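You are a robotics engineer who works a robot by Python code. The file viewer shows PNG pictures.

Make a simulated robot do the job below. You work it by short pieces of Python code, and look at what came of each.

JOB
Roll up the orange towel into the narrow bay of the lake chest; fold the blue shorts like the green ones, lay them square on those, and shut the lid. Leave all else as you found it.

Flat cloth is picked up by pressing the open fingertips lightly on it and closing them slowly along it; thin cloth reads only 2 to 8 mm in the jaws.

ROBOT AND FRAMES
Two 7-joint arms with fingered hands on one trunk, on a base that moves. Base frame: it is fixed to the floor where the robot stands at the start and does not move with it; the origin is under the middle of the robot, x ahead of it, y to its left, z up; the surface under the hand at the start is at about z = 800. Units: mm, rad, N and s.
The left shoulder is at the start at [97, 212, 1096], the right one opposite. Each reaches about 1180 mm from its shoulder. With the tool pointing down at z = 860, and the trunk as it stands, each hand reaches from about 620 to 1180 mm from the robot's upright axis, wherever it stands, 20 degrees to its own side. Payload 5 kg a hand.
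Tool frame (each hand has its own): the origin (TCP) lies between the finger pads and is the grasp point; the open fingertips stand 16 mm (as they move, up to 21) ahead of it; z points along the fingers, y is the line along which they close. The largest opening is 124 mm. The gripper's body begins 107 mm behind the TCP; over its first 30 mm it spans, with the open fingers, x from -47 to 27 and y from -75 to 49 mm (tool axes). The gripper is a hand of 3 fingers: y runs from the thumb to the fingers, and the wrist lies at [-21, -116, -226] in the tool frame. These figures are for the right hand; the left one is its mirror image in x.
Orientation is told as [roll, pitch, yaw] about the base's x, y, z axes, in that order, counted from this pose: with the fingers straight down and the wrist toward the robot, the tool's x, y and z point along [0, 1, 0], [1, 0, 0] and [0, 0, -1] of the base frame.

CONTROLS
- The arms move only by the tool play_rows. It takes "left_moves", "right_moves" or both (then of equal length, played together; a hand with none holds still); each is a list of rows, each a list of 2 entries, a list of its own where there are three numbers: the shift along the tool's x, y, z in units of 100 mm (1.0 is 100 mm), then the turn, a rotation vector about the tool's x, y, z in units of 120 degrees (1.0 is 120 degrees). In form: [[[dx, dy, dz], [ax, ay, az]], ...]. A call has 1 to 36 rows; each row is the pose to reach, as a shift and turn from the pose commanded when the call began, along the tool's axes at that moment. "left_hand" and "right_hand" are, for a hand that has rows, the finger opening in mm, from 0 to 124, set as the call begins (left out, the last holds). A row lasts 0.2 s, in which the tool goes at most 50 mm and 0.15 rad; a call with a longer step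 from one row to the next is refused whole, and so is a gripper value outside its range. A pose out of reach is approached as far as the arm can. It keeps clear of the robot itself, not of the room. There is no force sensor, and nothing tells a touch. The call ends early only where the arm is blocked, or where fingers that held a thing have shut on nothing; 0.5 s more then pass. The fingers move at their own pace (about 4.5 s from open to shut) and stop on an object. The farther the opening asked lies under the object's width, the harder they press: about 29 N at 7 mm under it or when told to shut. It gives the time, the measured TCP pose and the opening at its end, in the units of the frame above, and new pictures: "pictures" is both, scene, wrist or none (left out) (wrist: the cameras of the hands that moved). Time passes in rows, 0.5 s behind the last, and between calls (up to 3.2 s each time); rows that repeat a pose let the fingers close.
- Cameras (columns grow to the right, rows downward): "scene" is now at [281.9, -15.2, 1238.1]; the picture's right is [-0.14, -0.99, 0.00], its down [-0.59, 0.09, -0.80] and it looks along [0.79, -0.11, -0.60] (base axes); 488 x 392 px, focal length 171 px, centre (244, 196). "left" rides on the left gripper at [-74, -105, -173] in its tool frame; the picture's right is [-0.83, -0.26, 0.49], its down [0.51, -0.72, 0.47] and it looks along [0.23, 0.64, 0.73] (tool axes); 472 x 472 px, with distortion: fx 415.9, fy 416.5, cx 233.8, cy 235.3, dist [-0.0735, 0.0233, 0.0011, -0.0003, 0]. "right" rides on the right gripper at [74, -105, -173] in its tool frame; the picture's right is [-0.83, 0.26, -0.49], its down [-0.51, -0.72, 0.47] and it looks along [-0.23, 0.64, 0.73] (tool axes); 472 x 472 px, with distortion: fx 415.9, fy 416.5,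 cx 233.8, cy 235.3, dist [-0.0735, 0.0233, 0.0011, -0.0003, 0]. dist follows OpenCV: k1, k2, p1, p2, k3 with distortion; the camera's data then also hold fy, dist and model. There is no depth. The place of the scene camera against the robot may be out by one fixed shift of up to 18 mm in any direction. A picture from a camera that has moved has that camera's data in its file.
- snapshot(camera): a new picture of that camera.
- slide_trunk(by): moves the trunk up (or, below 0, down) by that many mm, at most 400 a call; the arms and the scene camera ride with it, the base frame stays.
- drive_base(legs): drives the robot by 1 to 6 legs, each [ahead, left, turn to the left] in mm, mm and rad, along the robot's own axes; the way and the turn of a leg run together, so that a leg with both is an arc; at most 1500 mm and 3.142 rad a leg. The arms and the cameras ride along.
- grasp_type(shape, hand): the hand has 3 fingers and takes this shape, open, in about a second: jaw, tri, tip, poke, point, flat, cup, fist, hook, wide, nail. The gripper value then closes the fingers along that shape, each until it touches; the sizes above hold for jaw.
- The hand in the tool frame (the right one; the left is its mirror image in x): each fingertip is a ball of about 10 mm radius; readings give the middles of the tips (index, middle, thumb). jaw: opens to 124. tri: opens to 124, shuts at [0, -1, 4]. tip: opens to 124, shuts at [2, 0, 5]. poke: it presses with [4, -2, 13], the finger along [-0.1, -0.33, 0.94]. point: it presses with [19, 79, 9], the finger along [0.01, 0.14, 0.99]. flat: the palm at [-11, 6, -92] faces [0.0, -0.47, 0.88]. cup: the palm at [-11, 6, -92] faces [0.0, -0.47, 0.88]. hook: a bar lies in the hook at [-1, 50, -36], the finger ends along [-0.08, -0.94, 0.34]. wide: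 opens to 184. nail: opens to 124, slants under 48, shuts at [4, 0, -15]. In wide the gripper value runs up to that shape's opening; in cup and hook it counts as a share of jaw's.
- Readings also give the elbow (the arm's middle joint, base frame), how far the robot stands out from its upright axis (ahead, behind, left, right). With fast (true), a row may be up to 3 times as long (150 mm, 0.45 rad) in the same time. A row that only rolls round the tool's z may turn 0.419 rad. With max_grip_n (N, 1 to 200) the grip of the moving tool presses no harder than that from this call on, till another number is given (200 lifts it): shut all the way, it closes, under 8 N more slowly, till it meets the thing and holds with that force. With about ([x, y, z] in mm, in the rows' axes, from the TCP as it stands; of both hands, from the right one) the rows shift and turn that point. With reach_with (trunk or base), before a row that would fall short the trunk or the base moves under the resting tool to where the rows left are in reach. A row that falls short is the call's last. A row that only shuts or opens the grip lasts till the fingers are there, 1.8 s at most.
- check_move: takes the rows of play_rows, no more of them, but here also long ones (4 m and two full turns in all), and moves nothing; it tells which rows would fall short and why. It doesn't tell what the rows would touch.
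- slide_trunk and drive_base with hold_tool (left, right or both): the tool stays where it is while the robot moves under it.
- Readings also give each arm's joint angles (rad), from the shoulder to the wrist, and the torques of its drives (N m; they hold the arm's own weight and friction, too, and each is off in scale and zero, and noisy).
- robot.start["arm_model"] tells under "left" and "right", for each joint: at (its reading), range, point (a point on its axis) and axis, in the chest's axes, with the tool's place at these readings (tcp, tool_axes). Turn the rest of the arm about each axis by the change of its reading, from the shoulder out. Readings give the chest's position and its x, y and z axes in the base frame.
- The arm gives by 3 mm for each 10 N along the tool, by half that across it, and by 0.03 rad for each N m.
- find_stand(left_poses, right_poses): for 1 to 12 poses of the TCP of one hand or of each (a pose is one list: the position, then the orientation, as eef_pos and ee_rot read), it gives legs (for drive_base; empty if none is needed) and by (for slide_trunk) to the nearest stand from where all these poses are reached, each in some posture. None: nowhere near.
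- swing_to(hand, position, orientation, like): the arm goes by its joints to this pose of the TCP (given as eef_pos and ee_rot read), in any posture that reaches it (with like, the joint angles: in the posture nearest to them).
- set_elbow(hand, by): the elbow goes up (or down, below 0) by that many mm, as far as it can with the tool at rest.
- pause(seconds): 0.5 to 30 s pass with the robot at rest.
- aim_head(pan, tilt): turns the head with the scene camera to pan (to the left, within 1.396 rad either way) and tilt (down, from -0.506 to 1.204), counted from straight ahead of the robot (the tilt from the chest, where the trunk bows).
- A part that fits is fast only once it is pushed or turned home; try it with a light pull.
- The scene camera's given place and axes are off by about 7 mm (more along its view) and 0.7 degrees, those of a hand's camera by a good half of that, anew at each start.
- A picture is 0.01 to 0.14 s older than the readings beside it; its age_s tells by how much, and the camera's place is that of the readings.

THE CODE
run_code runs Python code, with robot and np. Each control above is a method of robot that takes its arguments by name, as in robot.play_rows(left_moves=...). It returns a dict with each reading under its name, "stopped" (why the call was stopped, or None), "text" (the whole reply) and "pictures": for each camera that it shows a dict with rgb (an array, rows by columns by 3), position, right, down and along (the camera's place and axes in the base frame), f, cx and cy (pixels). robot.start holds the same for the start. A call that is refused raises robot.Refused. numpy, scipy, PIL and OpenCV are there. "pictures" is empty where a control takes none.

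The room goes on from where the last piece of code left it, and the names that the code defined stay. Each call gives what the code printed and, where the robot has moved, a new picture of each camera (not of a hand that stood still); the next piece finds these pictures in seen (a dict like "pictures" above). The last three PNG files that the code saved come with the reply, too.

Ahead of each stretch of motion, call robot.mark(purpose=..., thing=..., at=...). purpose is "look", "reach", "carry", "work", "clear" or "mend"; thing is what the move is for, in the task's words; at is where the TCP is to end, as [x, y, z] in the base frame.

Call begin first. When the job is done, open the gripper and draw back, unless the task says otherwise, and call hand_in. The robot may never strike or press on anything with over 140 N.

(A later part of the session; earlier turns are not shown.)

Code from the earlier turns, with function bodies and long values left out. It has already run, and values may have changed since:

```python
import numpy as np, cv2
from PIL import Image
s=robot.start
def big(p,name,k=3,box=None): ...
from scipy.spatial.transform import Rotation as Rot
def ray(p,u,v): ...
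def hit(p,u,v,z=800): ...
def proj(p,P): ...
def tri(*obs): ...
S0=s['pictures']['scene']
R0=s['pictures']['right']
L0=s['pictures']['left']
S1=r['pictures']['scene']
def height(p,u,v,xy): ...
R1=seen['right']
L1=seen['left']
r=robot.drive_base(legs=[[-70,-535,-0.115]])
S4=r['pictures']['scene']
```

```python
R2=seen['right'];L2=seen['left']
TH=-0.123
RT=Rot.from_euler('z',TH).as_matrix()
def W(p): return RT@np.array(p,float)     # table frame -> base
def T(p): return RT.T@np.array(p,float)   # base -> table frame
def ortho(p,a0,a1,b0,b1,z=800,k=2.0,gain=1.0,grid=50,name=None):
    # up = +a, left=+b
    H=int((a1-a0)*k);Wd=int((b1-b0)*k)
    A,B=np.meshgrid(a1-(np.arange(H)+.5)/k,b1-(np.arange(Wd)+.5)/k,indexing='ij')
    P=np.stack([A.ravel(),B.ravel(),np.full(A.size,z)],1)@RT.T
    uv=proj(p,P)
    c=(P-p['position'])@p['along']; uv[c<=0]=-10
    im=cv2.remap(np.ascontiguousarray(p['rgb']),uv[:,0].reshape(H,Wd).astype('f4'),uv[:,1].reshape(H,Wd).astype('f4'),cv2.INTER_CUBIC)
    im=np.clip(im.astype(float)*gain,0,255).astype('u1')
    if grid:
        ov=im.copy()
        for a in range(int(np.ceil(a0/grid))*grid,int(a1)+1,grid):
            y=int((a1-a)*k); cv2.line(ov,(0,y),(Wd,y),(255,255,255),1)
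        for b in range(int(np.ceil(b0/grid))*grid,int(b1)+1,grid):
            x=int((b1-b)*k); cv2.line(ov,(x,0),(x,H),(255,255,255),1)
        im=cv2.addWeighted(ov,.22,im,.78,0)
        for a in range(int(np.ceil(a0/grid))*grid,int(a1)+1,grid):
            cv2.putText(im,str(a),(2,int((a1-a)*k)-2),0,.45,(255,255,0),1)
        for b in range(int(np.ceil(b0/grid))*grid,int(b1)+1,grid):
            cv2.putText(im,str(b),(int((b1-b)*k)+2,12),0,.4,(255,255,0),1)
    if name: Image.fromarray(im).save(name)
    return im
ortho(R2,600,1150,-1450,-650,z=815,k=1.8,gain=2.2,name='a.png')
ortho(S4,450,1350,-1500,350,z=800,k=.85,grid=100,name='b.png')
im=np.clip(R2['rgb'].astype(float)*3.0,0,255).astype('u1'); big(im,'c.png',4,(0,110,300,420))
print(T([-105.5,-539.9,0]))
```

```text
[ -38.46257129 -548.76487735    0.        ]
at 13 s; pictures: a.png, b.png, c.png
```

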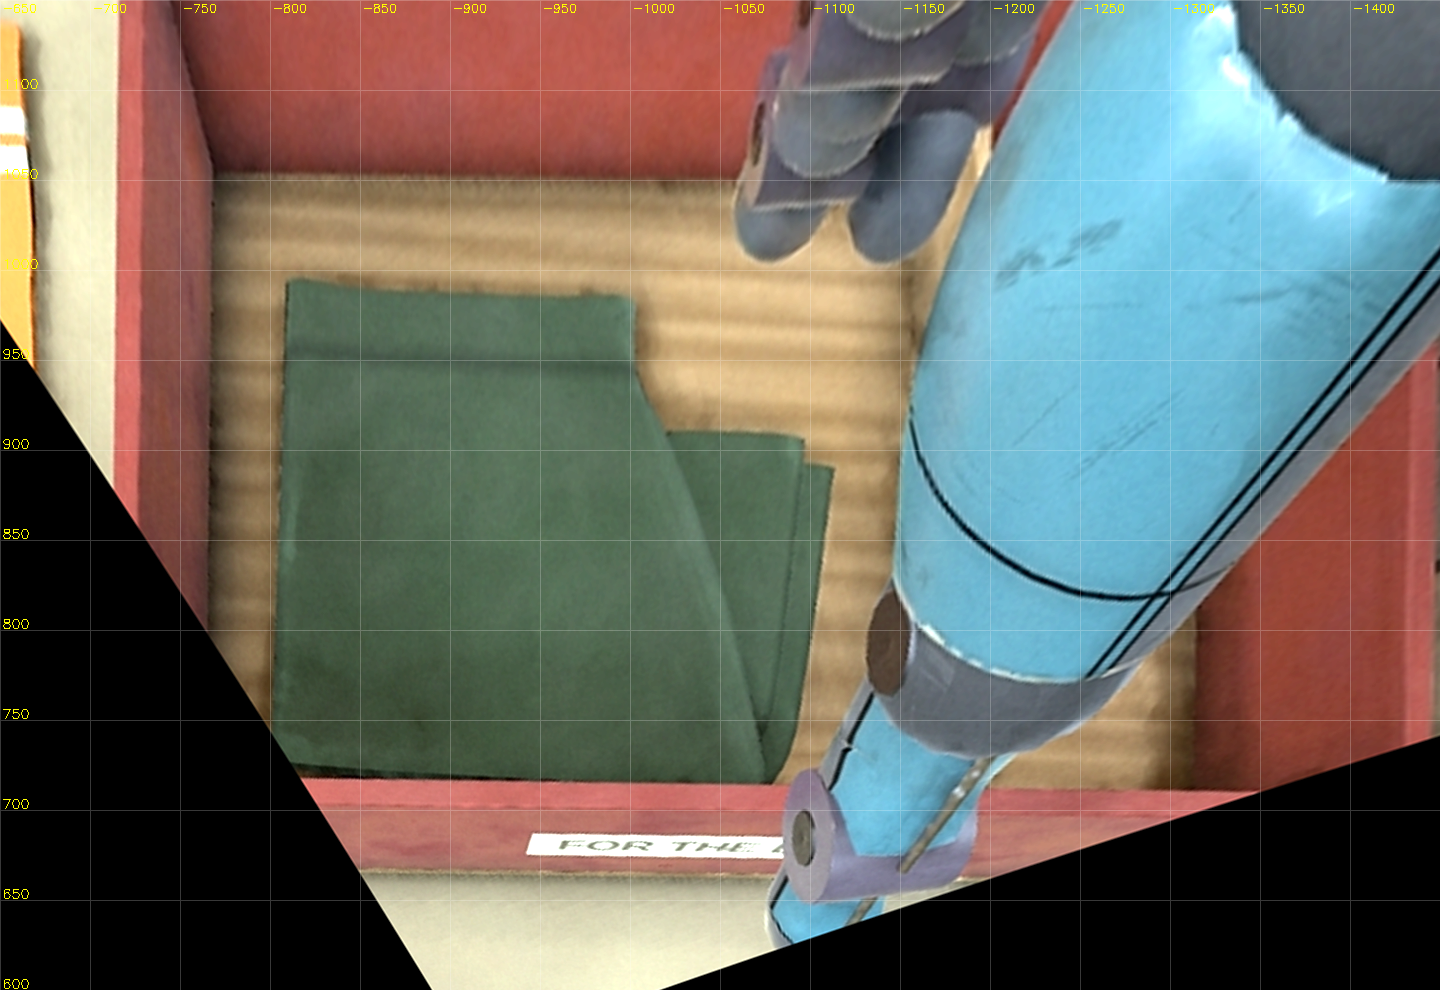

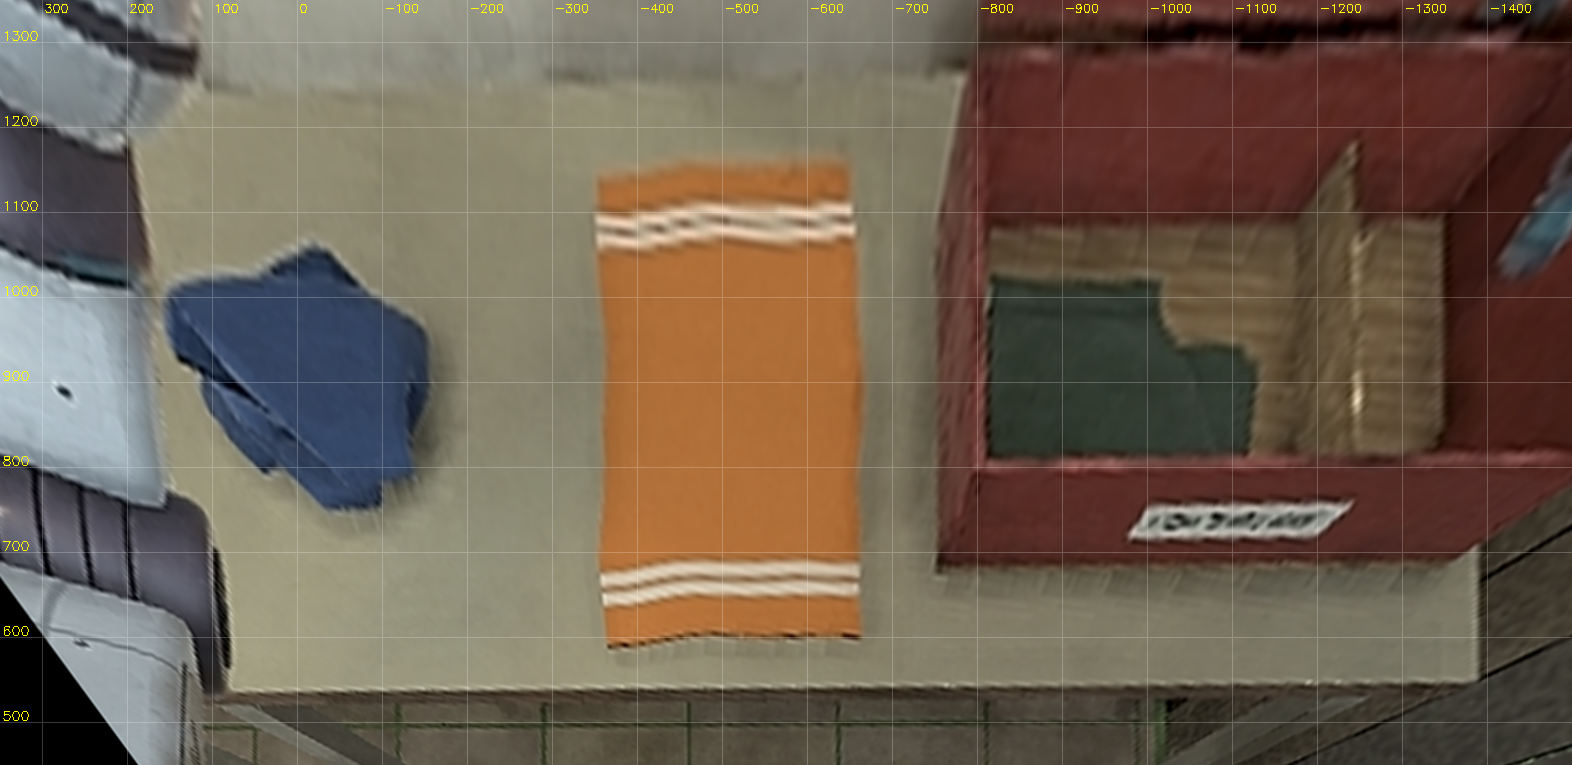

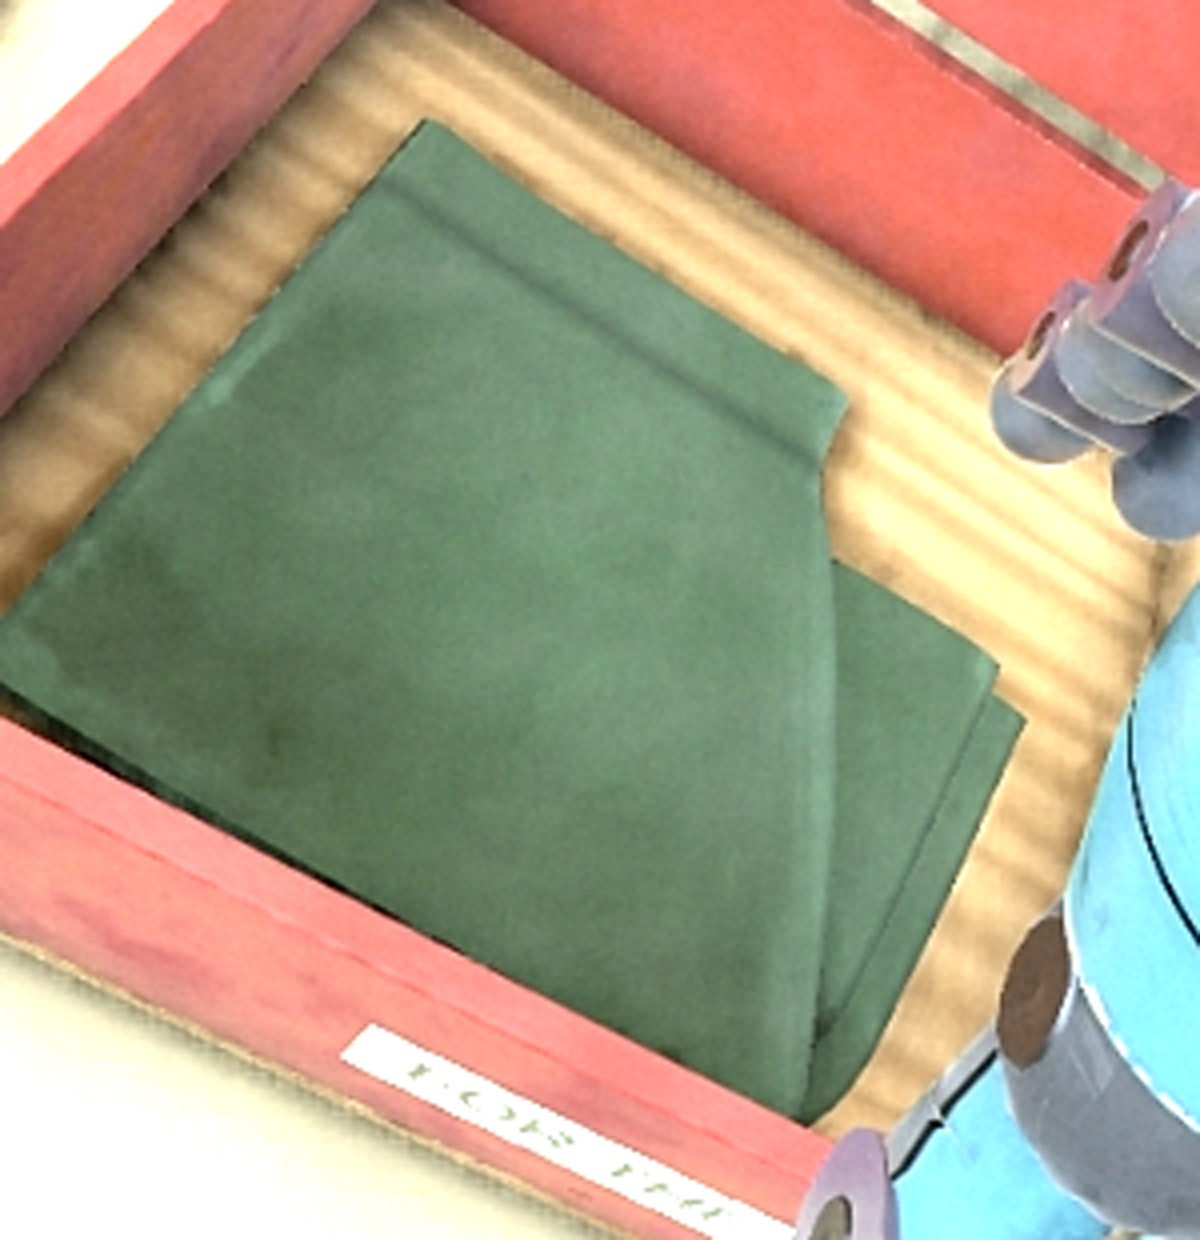

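```python
from scipy.spatial.transform import Slerp
from scipy.optimize import least_squares
B0=np.array([[0,1,0],[1,0,0],[0,0,-1.]]).T
def Rm(rpy): return Rot.from_euler('xyz',rpy).as_matrix()@B0
def rpy(R): return Rot.from_matrix(R@B0.T).as_euler('xyz')
st=r
def meas(h,rr=None):
    rr=rr or st
    return np.array(rr[h+'_eef_pos'],float),Rm(rr[h+'_ee_rot'])
def tips(h,rr=None):
    rr=rr or st
    p,R=meas(h,rr); return np.array(rr[h+'_fingertips'])@R.T+p
AM=s['arm_model']
def fk(h,q,full=False):
    m=AM[h]; R=np.eye(3); t=np.zeros(3); pts=[]
    for i in range(7):
        ax=np.array(m['axis'][i]);ax/=np.linalg.norm(ax);pt=np.array(m['point'][i])
        pts.append(R@pt+t)
        Ri=Rot.from_rotvec(ax*(q[i]-m['at'][i])).as_matrix()
        t=t+R@(pt-Ri@pt); R=R@Ri
    p=R@np.array(m['tcp'])+t; Rt=R@np.array(m['tool_axes']).T
    return (p,Rt,np.array(pts)) if full else (p,Rt)
def chest(rr=None):
    rr=rr or st
    return np.array(rr['chest position']),np.array(rr['chest axes']).T
for h in ['left','right']:
    cp,cR=chest(); p,R=fk(h,st[h+'_joint angles']); print(cR@p+cp,meas(h)[0],rpy(cR@R))
def overlay(p,pts,name,k=4,box=None):
    im=cv2.resize(np.ascontiguousarray(p['rgb']),None,fx=k,fy=k,interpolation=cv2.INTER_CUBIC)
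    for u,v in proj(p,pts): cv2.circle(im,(int((u+.5)*k),int((v+.5)*k)),4,(255,0,255),-1)
    if box: im=im[box[1]*k:box[3]*k,box[0]*k:box[2]*k]
    Image.fromarray(im).save(name)
overlay(S4,np.vstack([tips('left'),tips('right')]),'a.png',5,(140,80,400,250))
ortho(L2,750,1300,-750,-250,k=1.8,gain=1.3,name='b.png')
overlay(R2,tips('right'),'c.png',2)
for p,uv in [(L2,(251,233)),(L2,(411,133)),(R2,(66,43)),(R1,(242,195)),(R0,(302,128))]: print(T(hit(p,*uv,z=802)))
```

```text
[ 729.08899887 -504.04586684 1150.55467269] [ 729.1 -503.8 1149.9] [-0.00768204  0.00225629 -0.1157261 ]
[  520.22726627 -1043.66031703  1123.20196349] [  520.8 -1043.1  1124.3] [ 0.00463631  0.00214816 -0.13212653]
[1118.41744566 -348.32137373  802.        ]
[1126.74920555 -643.55878421  802.        ]
[1150.62505342 -655.29533047  802.        ]
[1146.43501522 -361.28568618  802.        ]
[1145.78302129 -358.49092765  802.        ]
at 13 s; pictures: a.png, b.png, c.png
```

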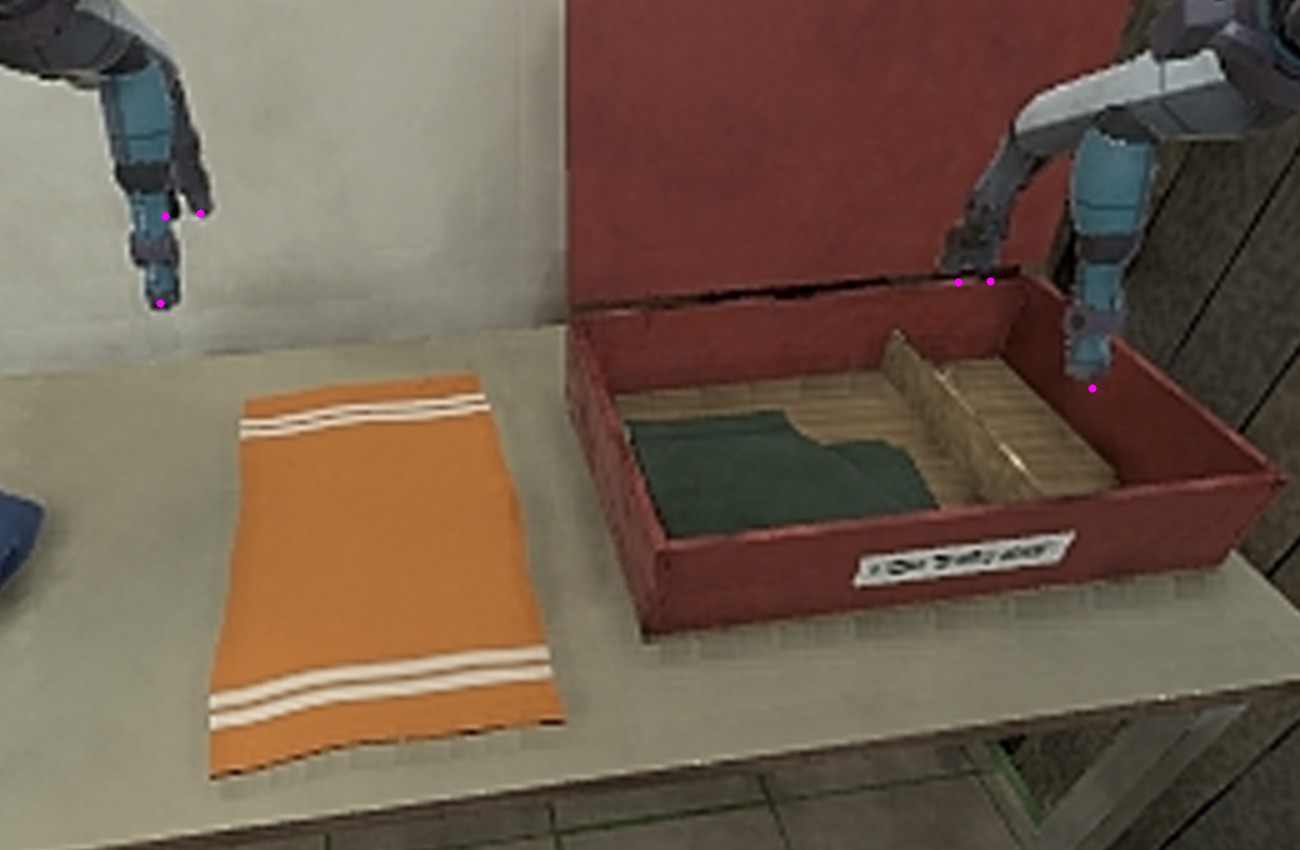

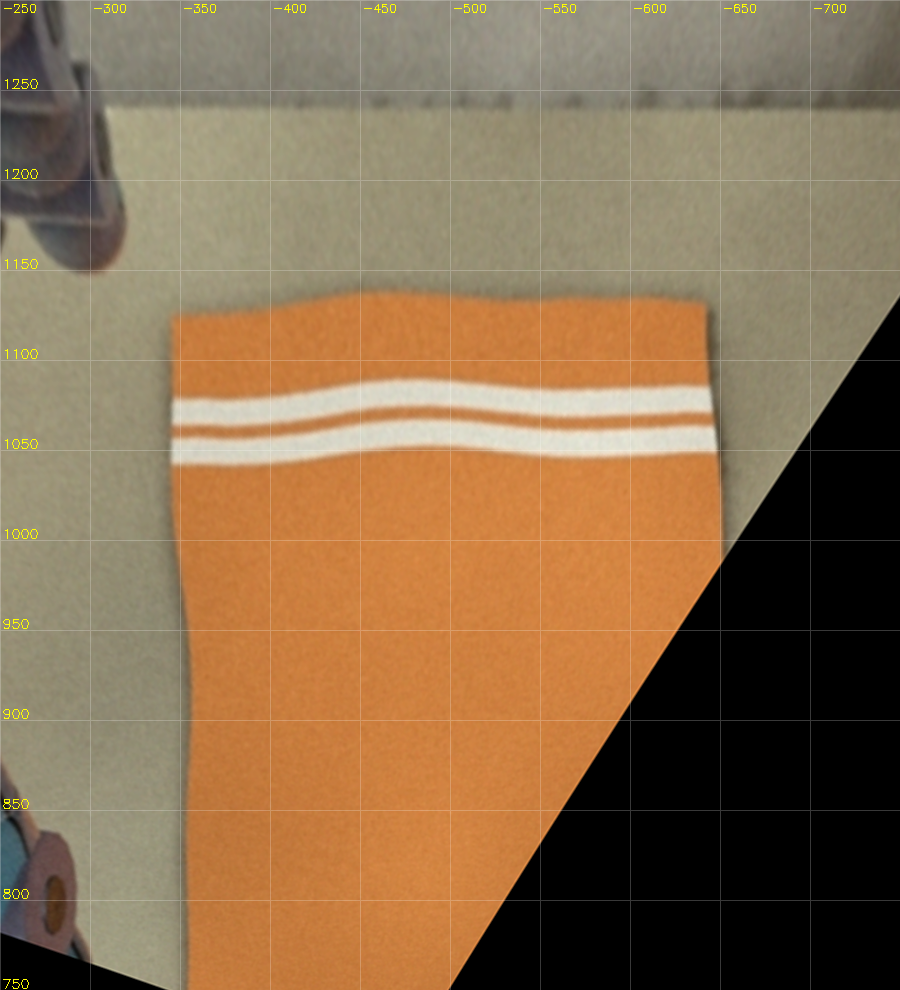

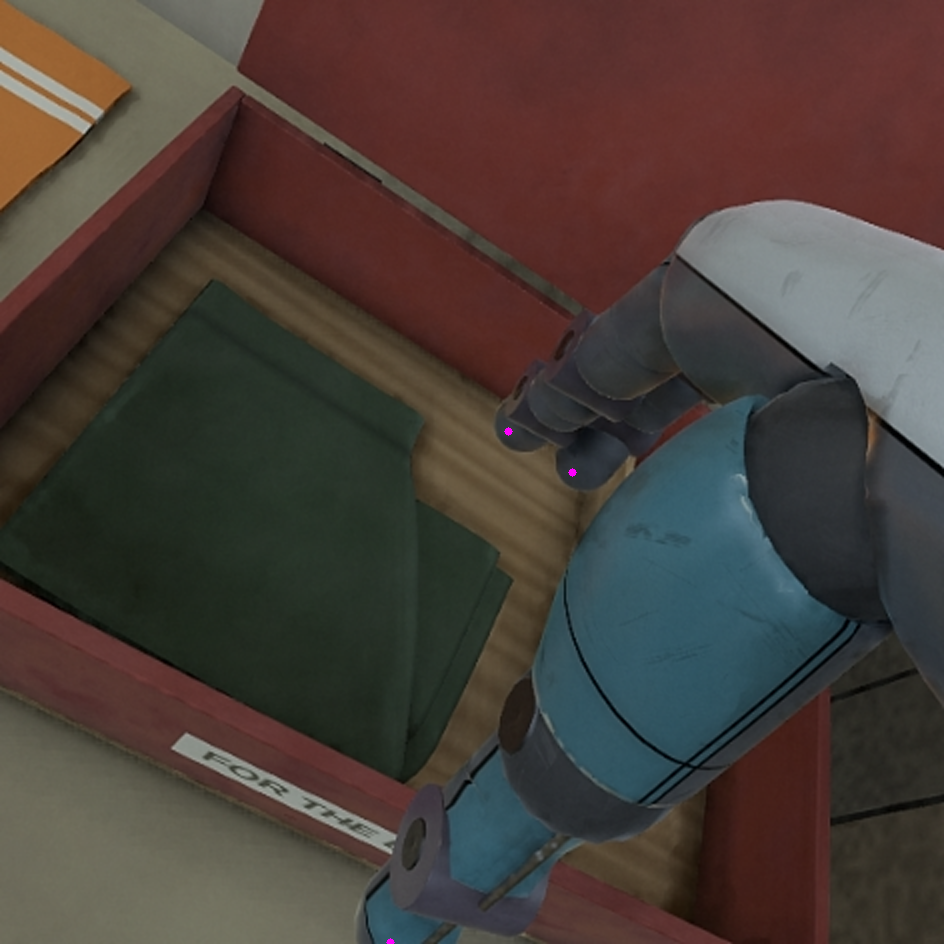

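```python
def Ori(pitch=0,yaw=0,roll=0):
    # table-frame orientation in degrees. pitch>0: fingers point back toward the robot (hand leans forward); yaw about vertical; roll about a axis
    return RT@Rot.from_euler('z',yaw,degrees=True).as_matrix()@Rot.from_euler('y',pitch,degrees=True).as_matrix()@Rot.from_euler('x',roll,degrees=True).as_matrix()@B0
def P(a,b,z,pitch=0,yaw=0,roll=0): return (W([a,b,z]),Ori(pitch,yaw,roll))
cmd={}
def sync(h=None):
    for k in ([h] if h else ['left','right']): cmd[k]=meas(k)
sync()
def rows_of(h,poses):
    p0,R0_=cmd[h]
    return [[[float(x) for x in R0_.T@(p-p0)/100],[float(x) for x in Rot.from_matrix(R0_.T@R).as_rotvec()/np.radians(120)]] for p,R in poses]
def dense(start,wps,n=40):
    ps=[start]+list(wps); out=[start]
    for (p0,Ra),(p1,Rb) in zip(ps[:-1],ps[1:]):
        rv=Rot.from_matrix(Ra.T@Rb).as_rotvec()
        for t in np.arange(1,n+1)/n: out.append((p0+(p1-p0)*t,Ra@Rot.from_rotvec(rv*t).as_matrix()))
    return out
def plan(L=None,R=None,v=40,w=.13,ease=True,vend=None):
    # L,R: lists of waypoints of equal length; common timing
    D={h:dense(cmd[h],x) for h,x in (('left',L),('right',R)) if x}
    n=len(next(iter(D.values())))
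    vs=np.repeat(v,40) if np.ndim(v) else np.full(n-1,v)
    c=np.zeros(n-1)
    for d in D.values():
        dp=np.array([np.linalg.norm(b[0]-a[0]) for a,b in zip(d[:-1],d[1:])])
        dr=np.array([Rot.from_matrix(a[1].T@b[1]).magnitude() for a,b in zip(d[:-1],d[1:])])
        c=np.maximum(c,np.maximum(dp/vs,dr/w))
    S=np.r_[0,np.cumsum(c+1e-9)]; tot=S[-1]
    if ease and tot>2.5:
        N=int(np.ceil(tot+1)); wt=np.ones(N); wt[0]=wt[-1]=.5
    else: N=max(1,int(np.ceil(tot))); wt=np.ones(N)
    ts=np.cumsum(wt)/wt.sum()*tot
    out={}
    for h,d in D.items():
        o=[]
        for t in ts:
            x=np.interp(t,S,np.arange(n)); i=min(int(x),n-2); f=x-i
            o.append((d[i][0]+(d[i+1][0]-d[i][0])*f,d[i][1]@Rot.from_rotvec(Rot.from_matrix(d[i][1].T@d[i+1][1]).as_rotvec()*f).as_matrix()))
        out[h]=o
    return out
def brief(rr=None):
    rr=rr or st
    print('t',rr['clock'],'stopped',rr['stopped'])
    for h in ['left','right']:
        p,R=meas(h,rr); e=np.degrees(Rot.from_matrix(RT.T@R@B0.T).as_euler('xyz')).round(1)
        print(h,T(p).round(1),'rpy',e,'err',T(p-cmd[h][0]).round(1),'open',rr[h+'_opening'],'q',rr[h+'_joint angles'],'tq',rr[h+'_joint torques'][:4],'elb',T(rr[h+'_elbow']).round(),'tips',rr[h+'_fingertips'])
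def play(pl,lo=None,ro=None,pictures='none',quiet=False,**kw):
    global st
    N=len(next(iter(pl.values())))
    for i in range(0,N,36):
        a={h+'_moves':rows_of(h,x[i:i+36]) for h,x in pl.items()}
        if lo is not None and 'left' in pl: a['left_hand']=lo
        if ro is not None and 'right' in pl: a['right_hand']=ro
        rr=robot.play_rows(pictures=pictures if i+36>=N else 'none',**a,**kw)
        st=rr
        for h,x in pl.items(): cmd[h]=x[i:i+36][-1]
        if rr['stopped']:
            print('STOPPED',rr['stopped']); brief(); 
            for h in pl: sync(h)
            raise RuntimeError('stopped: '+str(rr['stopped']))
    if not quiet: brief()
    return rr
def go(L=None,R=None,lo=None,ro=None,v=40,w=.13,hold=0,ease=True,**kw):
    pl=plan(L,R,v,w,ease)
    for h in pl: pl[h]+= [pl[h][-1]]*hold
    return play(pl,lo,ro,**kw)
def chk(L=None,R=None):
    a={h+'_moves':rows_of(h,x) for h,x in (('left',L),('right',R)) if x}
    rr=robot.check_move(**a); print(rr['text'] if isinstance(rr,dict) else rr); return rr
print(T(Ori(40)[:,2]))
bl,br=-398,-612
x=chk([P(615,bl,900),P(615,bl,815),P(660,bl,850,30),P(700,bl,830,60)],[P(615,br,1000),P(615,br,815),P(660,br,850,30),P(700,br,830,60)])
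x=chk([P(615,bl,900),P(615,bl,815),P(660,bl,850,-30),P(700,bl,830,-45)],[P(615,br,1000),P(615,br,815),P(660,br,850,-30),P(700,br,830,-45)])
```

```text
[-6.42787610e-01 -3.73737753e-18 -7.66044443e-01]
right hand would fall short: row 3, 4 (row 3: joint 1, 2 at its end (1 is at the shoulder); short by 6.0 mm and 0.052 rad; another posture of the arm reaches the last pose; with reach_with the robot looks for a place from which the rows are in reach)
left fingertips at the last pose, as now bent (base frame): [[676.0, -494.0, 767.0], [679.0, -469.0, 765.0], [608.0, -477.0, 892.0]]
right fingertips at the last pose, as now bent (base frame): [[652.0, -688.0, 767.0], [649.0, -713.0, 766.0], [582.0, -689.0, 892.0]]
right hand would fall short: row 3, 4 (row 3: joint 1, 2 at its end (1 is at the shoulder); short by 3.0 mm and 0.035 rad; another posture of the arm reaches the last pose; with reach_with the robot looks for a place from which the rows are in reach)
left fingertips at the last pose, as now bent (base frame): [[697.0, -497.0, 878.0], [701.0, -472.0, 878.0], [596.0, -475.0, 778.0]]
right fingertips at the last pose, as now bent (base frame): [[673.0, -691.0, 878.0], [671.0, -716.0, 878.0], [570.0, -687.0, 778.0]]
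at 13 s; pictures: scene
```

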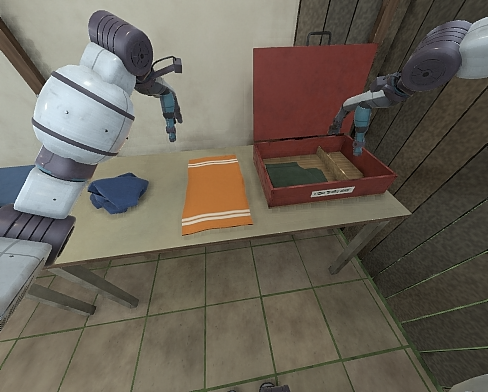

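```python
def ik(h,pose,q0,ch=None,wreg=2.0,qref=None):
    cp,cR=ch or chest(); p=cR.T@(pose[0]-cp); R=cR.T@pose[1]
    rg=np.array(AM[h]['range']); q0=np.clip(q0,rg[:,0]+.03,rg[:,1]-.03); qr=q0 if qref is None else qref
    def f(q):
        a,b=fk(h,q); return np.r_[a-p,300*Rot.from_matrix(R.T@b).as_rotvec(),wreg*(q-qr)]
    o=least_squares(f,q0,bounds=(rg[:,0]+.02,rg[:,1]-.02))
    pts=fk(h,o.x,True)[2]@cR.T+cp
    return o.x,np.linalg.norm(o.fun[:6]),pts
np.set_printoptions(precision=2,suppress=True,linewidth=160)
ql=np.array(st['left_joint angles'])
for h,b in (('left',bl),('right',br)):
    q=ql.copy()
    for ps in [P(615,b,900),P(615,b,815),P(660,b,850,30),P(700,b,830,60),P(700,b,830,0),P(700,b,830,-30),P(700,b,830,-55),P(1000,b,830,-55),P(1000,b,830,0),P(1000,b,830,45)]:
        q,e,pts=ik(h,ps,q); print(h,T(ps[0]),q,round(e,1),T(pts[3]),T(pts[6]))
```

```text
left [ 615. -398.  900.] [ 0.97  0.69 -0.7   2.16  0.44 -1.6   0.87] 0.0 [250.67 -48.38 961.8 ] [ 532.27 -376.66 1081.57]
left [ 615. -398.  815.] [ 0.88  0.69 -0.75  2.08  0.34 -1.45  0.88] 0.0 [218.01 -49.3  939.89] [ 532.25 -376.66  996.57]
left [ 660. -398.  850.] [ 1.15  0.5  -0.69  1.67  0.77 -1.83  0.68] 0.0 [ 332.81 -124.5   971.18] [ 679.08 -376.66 1048.59]
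left [ 700. -398.  830.] [ 1.42  0.32 -0.87  0.99  1.04 -1.99  0.49] 0.0 [ 426.63 -210.29 1041.42] [ 815.77 -376.65  992.41]
left [ 700. -398.  830.] [ 1.03  0.63 -0.78  1.88  0.41 -1.4   0.82] 0.0 [275.8  -73.56 958.78] [ 617.27 -376.66 1011.58]
left [ 700. -398.  830.] [ 0.77  0.67 -0.75  2.01 -0.23 -1.02  1.06] 0.0 [182.76 -58.88 914.36] [ 537.56 -376.66  945.92]
left [ 700. -398.  830.] [ 0.62  0.64 -0.78  1.91 -1.01 -0.82  1.59] 0.0 [131.15 -68.77 888.95] [ 503.79 -376.67  866.46]
left [1000. -398.  830.] [ 1.13  0.32 -0.8   1.05 -1.17 -0.47  1.89] 0.0 [ 346.46 -207.29  940.46] [ 803.73 -376.67  866.47]
left [1000. -398.  830.] [ 1.43  0.11 -0.47  0.72  0.3  -1.03  0.25] 0.1 [ 448.11 -297.94 1048.88] [ 917.17 -376.7  1011.58]
left [1000. -398.  830.] [ 1.73 -0.01 -0.43  0.16  0.41 -1.35  0.1 ] 113.6 [ 496.64 -353.89 1182.89] [ 937.04 -371.27 1044.46]
right [ 615. -612.  900.] [ 1.05  0.54 -0.81  2.13  0.35 -1.69  0.94] 0.0 [ 295.55 -983.44  945.87] [ 532.25 -633.31 1081.55]
right [ 615. -612.  815.] [ 0.95  0.56 -0.87  2.05  0.26 -1.54  0.96] 0.0 [ 261.2  -988.36  923.66] [ 532.24 -633.31  996.54]
right [ 660. -612.  850.] [ 1.18  0.38 -0.75  1.64  0.71 -1.86  0.76] 0.0 [ 358.08 -912.08  962.43] [ 679.05 -633.31 1048.57]
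right [ 700. -612.  830.] [ 1.42  0.2  -0.86  0.95  1.   -1.99  0.56] 0.0 [ 438.78 -826.88 1037.59] [ 815.74 -633.32  992.41]
right [ 700. -612.  830.] [ 1.08  0.5  -0.86  1.85  0.33 -1.47  0.89] 0.0 [ 311.19 -965.02  946.98] [ 617.26 -633.31 1011.55]
right [ 700. -612.  830.] [ 0.88  0.57 -0.92  1.98 -0.3  -1.15  1.14] 0.0 [ 233.67 -992.21  909.15] [ 537.56 -633.31  945.89]
right [ 700. -612.  830.] [ 0.79  0.58 -1.02  1.88 -0.99 -1.01  1.59] 0.0 [ 196.65 -996.53  893.16] [ 503.8  -633.31  866.42]
right [1000. -612.  830.] [ 1.22  0.27 -1.01  1.01 -1.07 -0.63  1.9 ] 0.0 [ 377.22 -854.84  960.49] [ 803.75 -633.31  866.44]
right [1000. -612.  830.] [ 1.48  0.04 -0.6   0.66  0.31 -1.01  0.38] 0.1 [ 458.64 -756.86 1064.88] [ 917.15 -633.28 1011.55]
right [1000. -612.  830.] [ 1.73 -0.08 -0.53  0.16  0.51 -1.34  0.19] 118.0 [ 494.54 -703.   1183.16] [ 932.6  -649.88 1044.75]
at 13 s; pictures: none, as the robot has not moved
```

```python
robot.mark(purpose='reach',thing='orange towel',at=list(W([612,br,860])))
ps=P(612,br,1010)
q,e,pts=ik('right',ps,np.array([1.15,.8,-.7,2.13,.55,-1.65,.9])); print(q,e,T(pts[3]))
st=robot.swing_to(hand='right',position=list(ps[0]),orientation=list(rpy(ps[1])),like=list(q)); sync(); brief()
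go([P(640,bl,960),P(612,bl,860)],[P(612,br,920),P(612,br,860)],lo=48,ro=48,hold=2,pictures='both')
L3=st['pictures']['left'];R3=st['pictures']['right'];S5=st['pictures']['scene']
a=ortho(L3,520,800,-700,-300,z=802,k=2);b=ortho(R3,520,800,-700,-300,z=802,k=2)
Image.fromarray(np.hstack([a,b])).save('a.png')
```

```text
[ 1.25  0.55 -0.81  2.19  0.54 -1.86  1.  ] 0.007407633433575325 [ 355.31 -986.98 1008.79]
t 18.8 stopped None
left [ 784.7 -411.6 1150.1] rpy [-0.3  0.2  0.5] err [0. 0. 0.] open 123.7 q [1.513, 0.459, -0.632, 1.723, 0.641, -1.81, 0.661] tq [43.38, 1.73, 13.45, 6.24] elb [ 428. -143. 1099.] tips [[-9.1, 71.3, 3.8], [16.4, 71.9, 4.3], [0.1, -72.3, 1.4]]
right [ 612.3 -612.5 1010.5] rpy [ 0.1 -0.1 -0.2] err [0. 0. 0.] open 123.7 q [1.314, 0.597, -0.885, 2.185, 0.583, -1.82, 1.066] tq [36.26, 4.41, 15.36, 4.07] elb [  362. -1005.  1035.] tips [[9.7, 71.5, 4.0], [-15.5, 71.9, 4.9], [-0.5, -72.3, 1.8]]
t 21.4 stopped None
left [ 612.8 -398.2  860. ] rpy [-0.2  0.1 -0.2] err [ 0.8 -0.2  0. ] open 47.8 q [0.913, 0.691, -0.707, 2.131, 0.394, -1.529, 0.867] tq [28.46, 9.75, 13.68, 9.3] elb [231. -49. 949.] tips [[-7.8, 33.0, 4.9], [15.2, 33.9, 5.4], [0.2, -35.2, 2.9]]
right [ 611.4 -612.   859.7] rpy [-0.   0.2  0.1] err [-0.6 -0.  -0.3] open 48.1 q [1.138, 0.639, -1.014, 2.1, 0.386, -1.574, 1.096] tq [32.91, 5.96, 14.86, 7.78] elb [  305. -1020.   983.] tips [[7.2, 33.1, 5.1], [-14.8, 33.8, 5.4], [0.1, -35.3, 2.8]]
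at 21 s; pictures: scene, right, left, a.png
```

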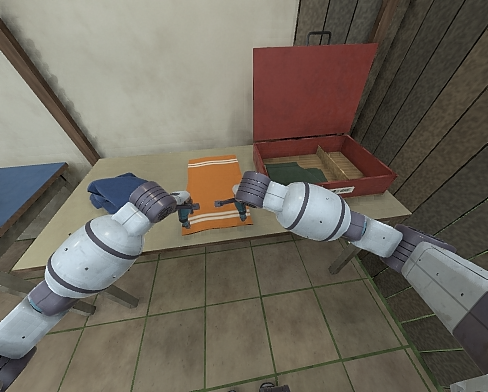

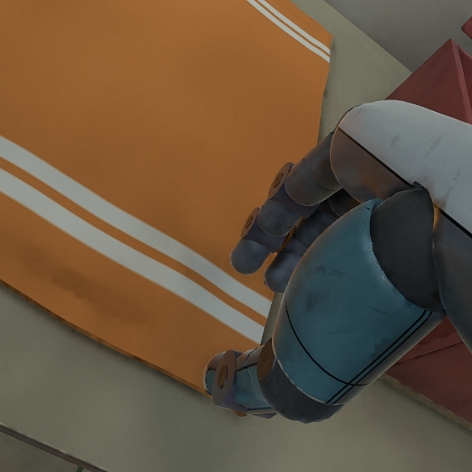

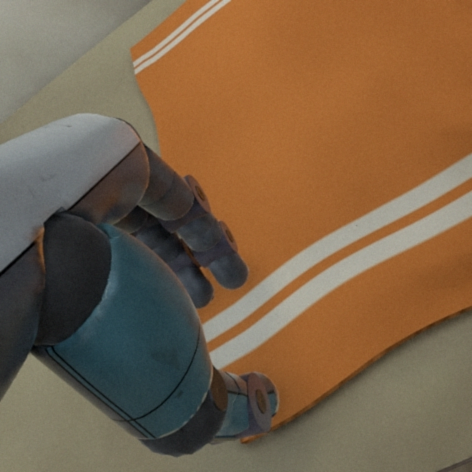

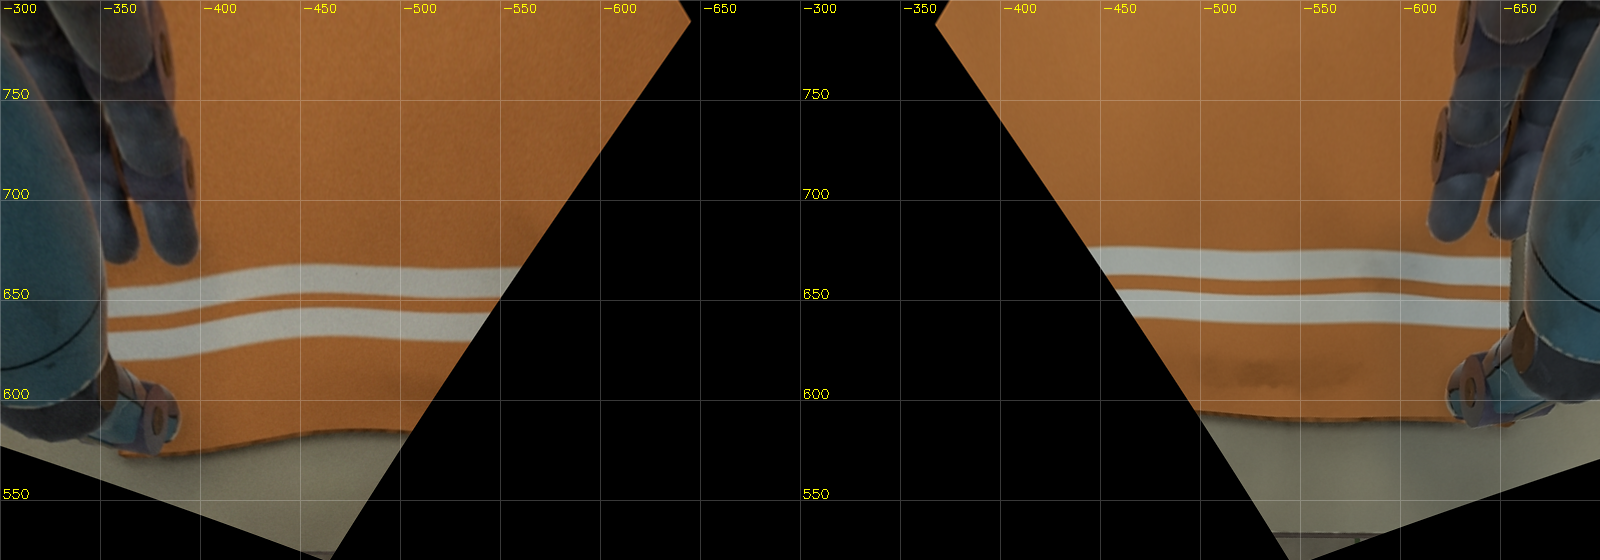

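```python
def crops(items,name,rad=14,k=9,cols=6):
    tiles=[]
    for lab,p,u,v in items:
        u0,v0=int(round(u)),int(round(v))
        im=cv2.copyMakeBorder(np.ascontiguousarray(p['rgb']),60,60,60,60,cv2.BORDER_CONSTANT)
        t=im[v0+60-rad:v0+61+rad,u0+60-rad:u0+61+rad]
        t=np.clip(t.astype(float)*(150/max(t.mean(),1))*.8,0,255).astype('u1')
        t=cv2.resize(t,None,fx=k,fy=k,interpolation=cv2.INTER_CUBIC)
        c=(int((u-u0+rad+.5)*k),int((v-v0+rad+.5)*k)); cv2.drawMarker(t,c,(255,0,255),cv2.MARKER_CROSS,14,1)
        cv2.putText(t,f'{lab} {u:.1f},{v:.1f}',(3,14),0,.5,(255,255,0),1); tiles.append(t)
    while len(tiles)%cols: tiles.append(np.zeros_like(tiles[0]))
    Image.fromarray(np.vstack([np.hstack(tiles[i:i+cols]) for i in range(0,len(tiles),cols)])).save(name)
PIC=dict(L0=L0,L1=L1,L2=L2,L3=L3,R0=R0,R1=R1,R2=R2,R3=R3,S0=S0,S1=S1,S4=S4)
OBS=[('FL','L2',251,233),('FL','L3',130,48),('FL','R0',302,128),('FL','R1',242,195),('FL','S0',308,163),('FL','S4',189,159),('FL','S1',171.7,185.3),
('FR','L2',411,133),('FR','R2',66,43),('FR','R3',331,33),('FR','S4',235,154.7),
('NL','L3',240,442),('NL','S4',181.7,235),('NL','S0',370.7,246),('NL','S1',242,233.7),
('NR','S4',253,223.7),('NR','S0',468,241),('NR','S1',286.3,201),
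('TC','L0',243,83),('TC','L1',289,157),('TC','S0',206.3,156.3),
('CB','R2',117,43),('CB','R3',450,38),('CB','S4',253.7,143.7)]
crops([(a+' '+b,PIC[b],u,v) for a,b,u,v in OBS],'a.png')
def tipcirc(p,h,rr):
    im=cv2.resize(np.clip(p['rgb']*1.8,0,255).astype('u1'),None,fx=5,fy=5,interpolation=cv2.INTER_CUBIC)
    for X in tips(h,rr):
        u,v=proj(p,X)[0]; d=(X-p['position'])@p['along']; cv2.circle(im,(int((u+.5)*5),int((v+.5)*5)),int(9.3*416/d*5),(255,0,255),1)
    return im[220*5:430*5,160*5:310*5]
Image.fromarray(np.hstack([tipcirc(L3,'left',st),tipcirc(R3,'right',st)])).save('b.png')
st3=st
```

```text
at 21 s; pictures: a.png, b.png
```

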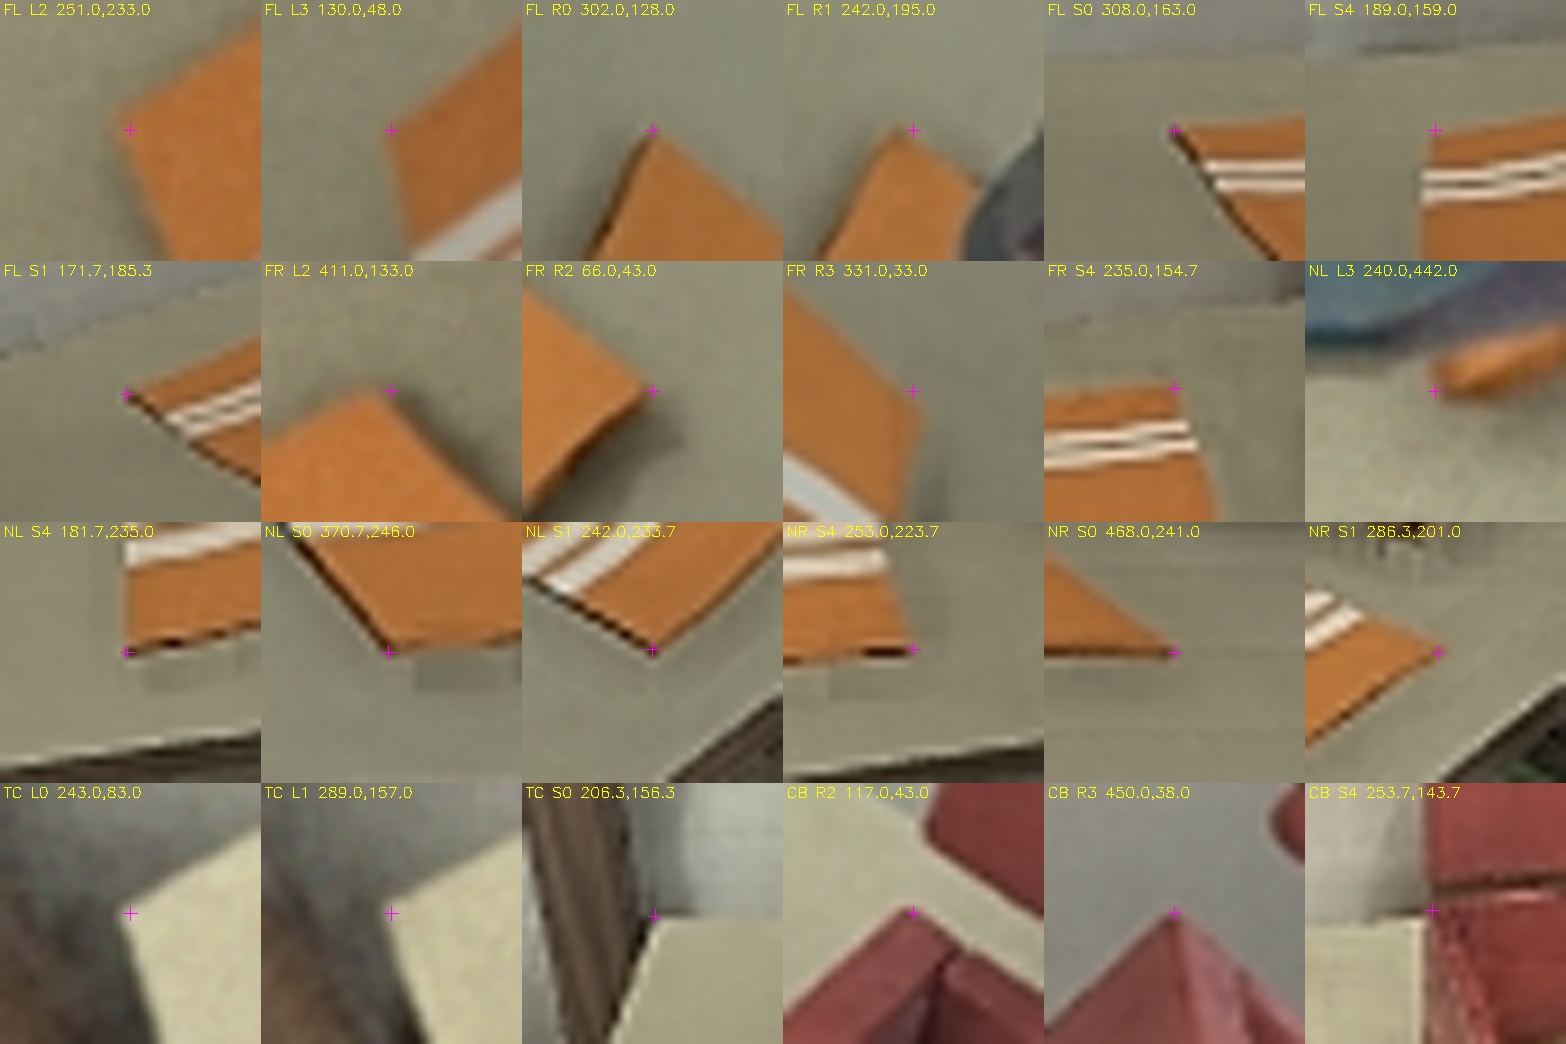

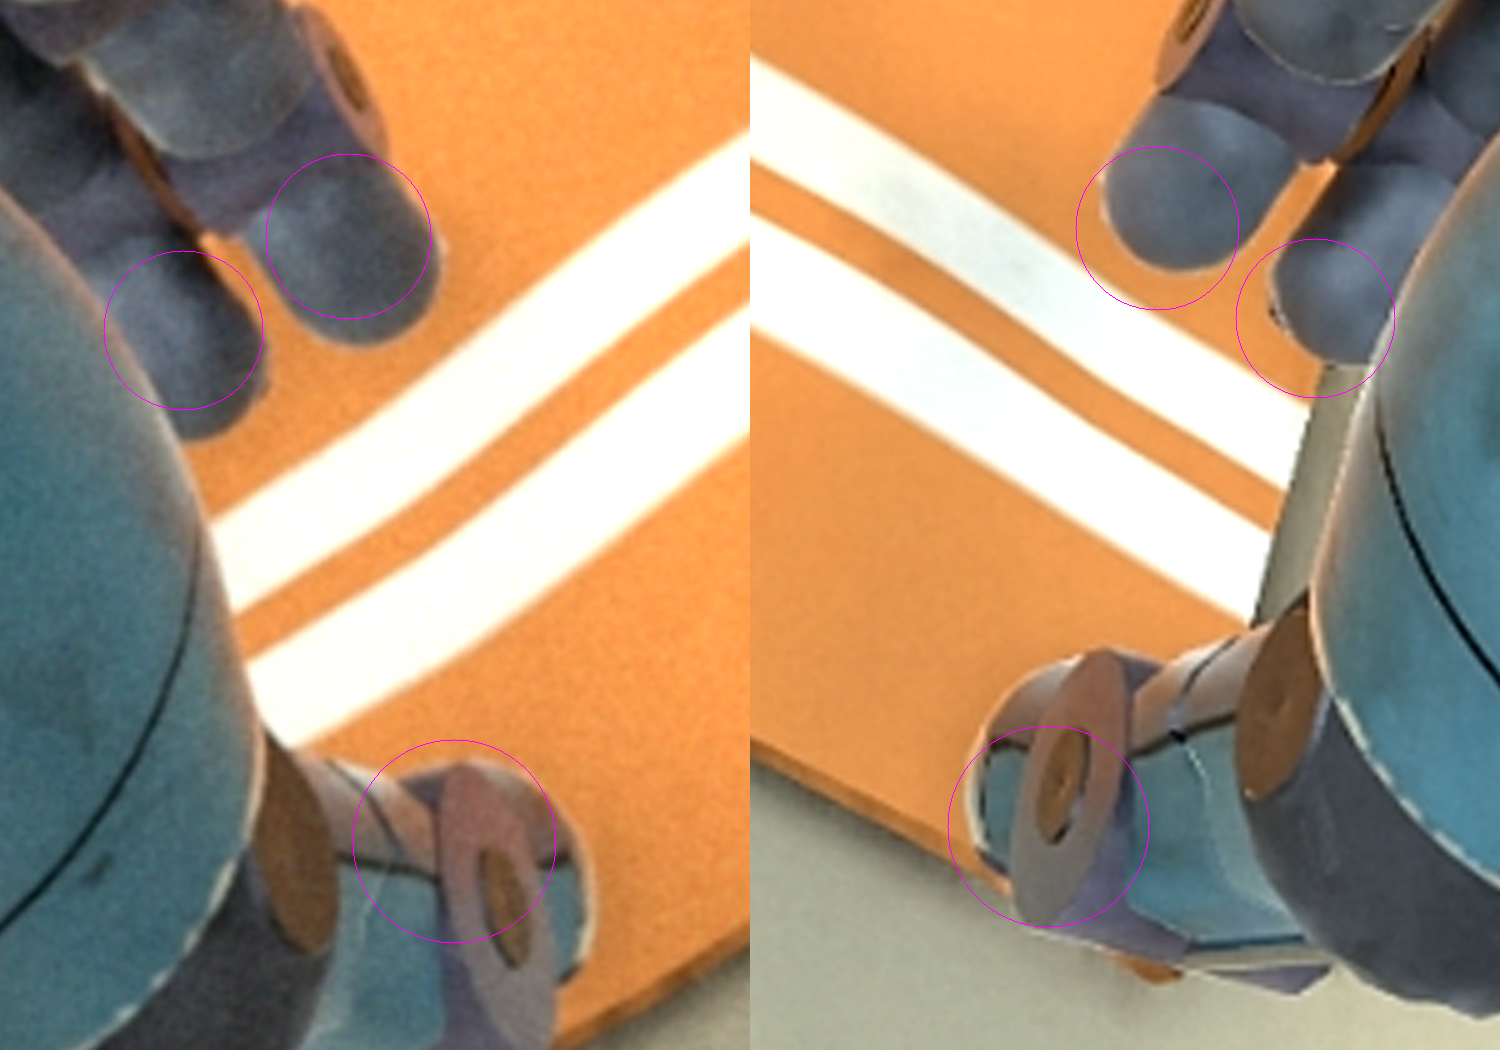

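```python
OBS=[('FL','L2',249,231.5),('FL','L3',129,48.5),('FL','R0',302,127.7),('FL','R1',240,193.8),('FL','S0',307.5,163),('FL','S4',188.3,159.3),('FL','S1',171.3,185.3),
('FR','L2',410,132.3),('FR','R2',65.5,43),('FR','R3',332.3,35),('FR','S4',235,154.2),
('NL','L3',240,441),('NL','S4',181.4,235),('NL','S0',370.9,246),('NL','S1',242,233.9),
('NR','S4',253,223.7),('NR','S0',468,241),('NR','S1',286.5,201),('NR','R3',244.5,414),
('TC','L0',242,82.5),('TC','L1',288.2,156.8),('TC','S0',206.3,156.3),
('CB','R2',116.5,42.3),('CB','R3',450,38),('CB','S4',253.7,144)]
TOBS=[]
for nm,h,offs in (('L3','left',[(2,5.6),(1.6,6),(7,5)]),('R3','right',[(5,-7.3),(6.5,-6.5),(4,-15)])):
    for X,o in zip(tips(h,st3),offs): TOBS.append((nm,X,proj(PIC[nm],X)[0]+o,1.0))
for X,uv in ((tips('left',r)[2],(140+162/5-.5,80+297/5-.5)),(tips('right',r)[2],(140+1087/5-.5,80+362/5-.5)),(tips('left',r)[0],(140+202/5-.5,80+207/5-.5))): TOBS.append(('S4',X,np.array(uv),1.0))
for X,uv in ((tips('left',s)[2],(521/3-.33,524/3-.33)),(tips('right',s)[2],(1113/3-.33,576/3-.33))): TOBS.append(('S0',X,np.array(uv),1.0))
def corr(p,x):
    M=np.array([p['right'],p['down'],p['along']]).T; q=dict(p)
    q['position']=np.array(p['position'])+M@x[:3]; M=M@Rot.from_rotvec(x[3:6]/100).as_matrix()
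    q['right'],q['down'],q['along']=M.T; return q
names=['FL','FR','NL','NR','TC','CB']
def f(x):
    C=dict(L=x[0:6],R=x[6:12],S=x[12:18]); X=dict(zip(names,x[18:36].reshape(-1,3))); z0=x[36]; res=[]
    for a,b,u,v in OBS: res+=list((proj(corr(PIC[b],C[b[0]]),X[a])[0]-(u,v))/(1.5 if b[0]!='S' else .8))
    for b,Xk,uv,sg in TOBS: res+=list((proj(corr(PIC[b],C[b[0]]),Xk)[0]-uv)/(1.5 if b[0]!='S' else 1))
    res+=list(x[0:3]/3)+list(x[3:6]/.6)+list(x[6:9]/3)+list(x[9:12]/.6)+list(x[12:15]/10)+list(x[15:18]/1.)
    res+=[(X[n][2]-z0-3)/1 for n in names[:4]]+[(X['TC'][2]-z0)/1]
    return np.array(res)
X0=[hit(PIC[[o for o in OBS if o[0]==n][0][1]],*[o for o in OBS if o[0]==n][0][2:],z=917 if n=='CB' else 800) for n in names]
o=least_squares(f,np.r_[np.zeros(18),np.ravel(X0),800])
print(o.x[:18].reshape(3,6),o.x[36]);print([ (n,T(X)) for n,X in zip(names,o.x[18:36].reshape(-1,3))]);print(o.fun[:2*len(OBS)+2*len(TOBS)].reshape(-1,2).T)
CAL=dict(left=o.x[0:6],right=o.x[6:12],scene=o.x[12:18])
def C(name,src=None): return corr((src or seen)[name],CAL[name])
a=ortho(corr(L3,CAL['left']),520,800,-700,-300,z=o.x[36]+3,k=2);b=ortho(corr(R3,CAL['right']),520,800,-700,-300,z=o.x[36]+3,k=2)
Image.fromarray(np.hstack([a,b])).save('a.png')
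```

```text
[[-2.32 -1.06 -0.01  0.8   0.32  0.44]
 [-0.89  4.22 -5.32  0.01 -0.94 -0.55]
 [ 0.44 15.36 -6.    0.34 -0.46  1.47]] 799.1429919424943
[('FL', array([1131.93, -350.73,  802.49])), ('FR', array([1135.14, -646.47,  801.51])), ('NL', array([ 577.13, -358.29,  802.24])), ('NR', array([ 581.99, -655.44,  802.27])), ('TC', array([1253.32,  232.92,  799.21])), ('CB', array([1067.49, -748.62,  909.61]))]
[[ 0.54  0.4  -1.2  -0.65  0.43  0.38 -0.31 -0.63 -1.11  2.19  0.14  0.3  -0.19 -0.1  -0.49 -0.27 -0.24  0.27  0.23 -0.14  0.12 -0.17 -0.16  0.07 -0.91  0.64
   0.86 -1.7   0.13 -1.39  0.95  0.55  0.04  0.05  0.52  0.31]
 [-0.87 -0.1  -0.22  0.21 -0.07 -0.14 -0.21  0.2  -0.06 -0.36  0.41  0.15 -0.15 -0.31  0.06  0.24  0.65 -0.02 -0.14 -0.02 -0.27  0.79  0.68  0.07 -1.38 -0.21
  -0.39  0.59 -0.41 -0.93  1.43 -1.08 -0.35 -0.34  1.81  0.19]]
at 21 s; pictures: a.png
```

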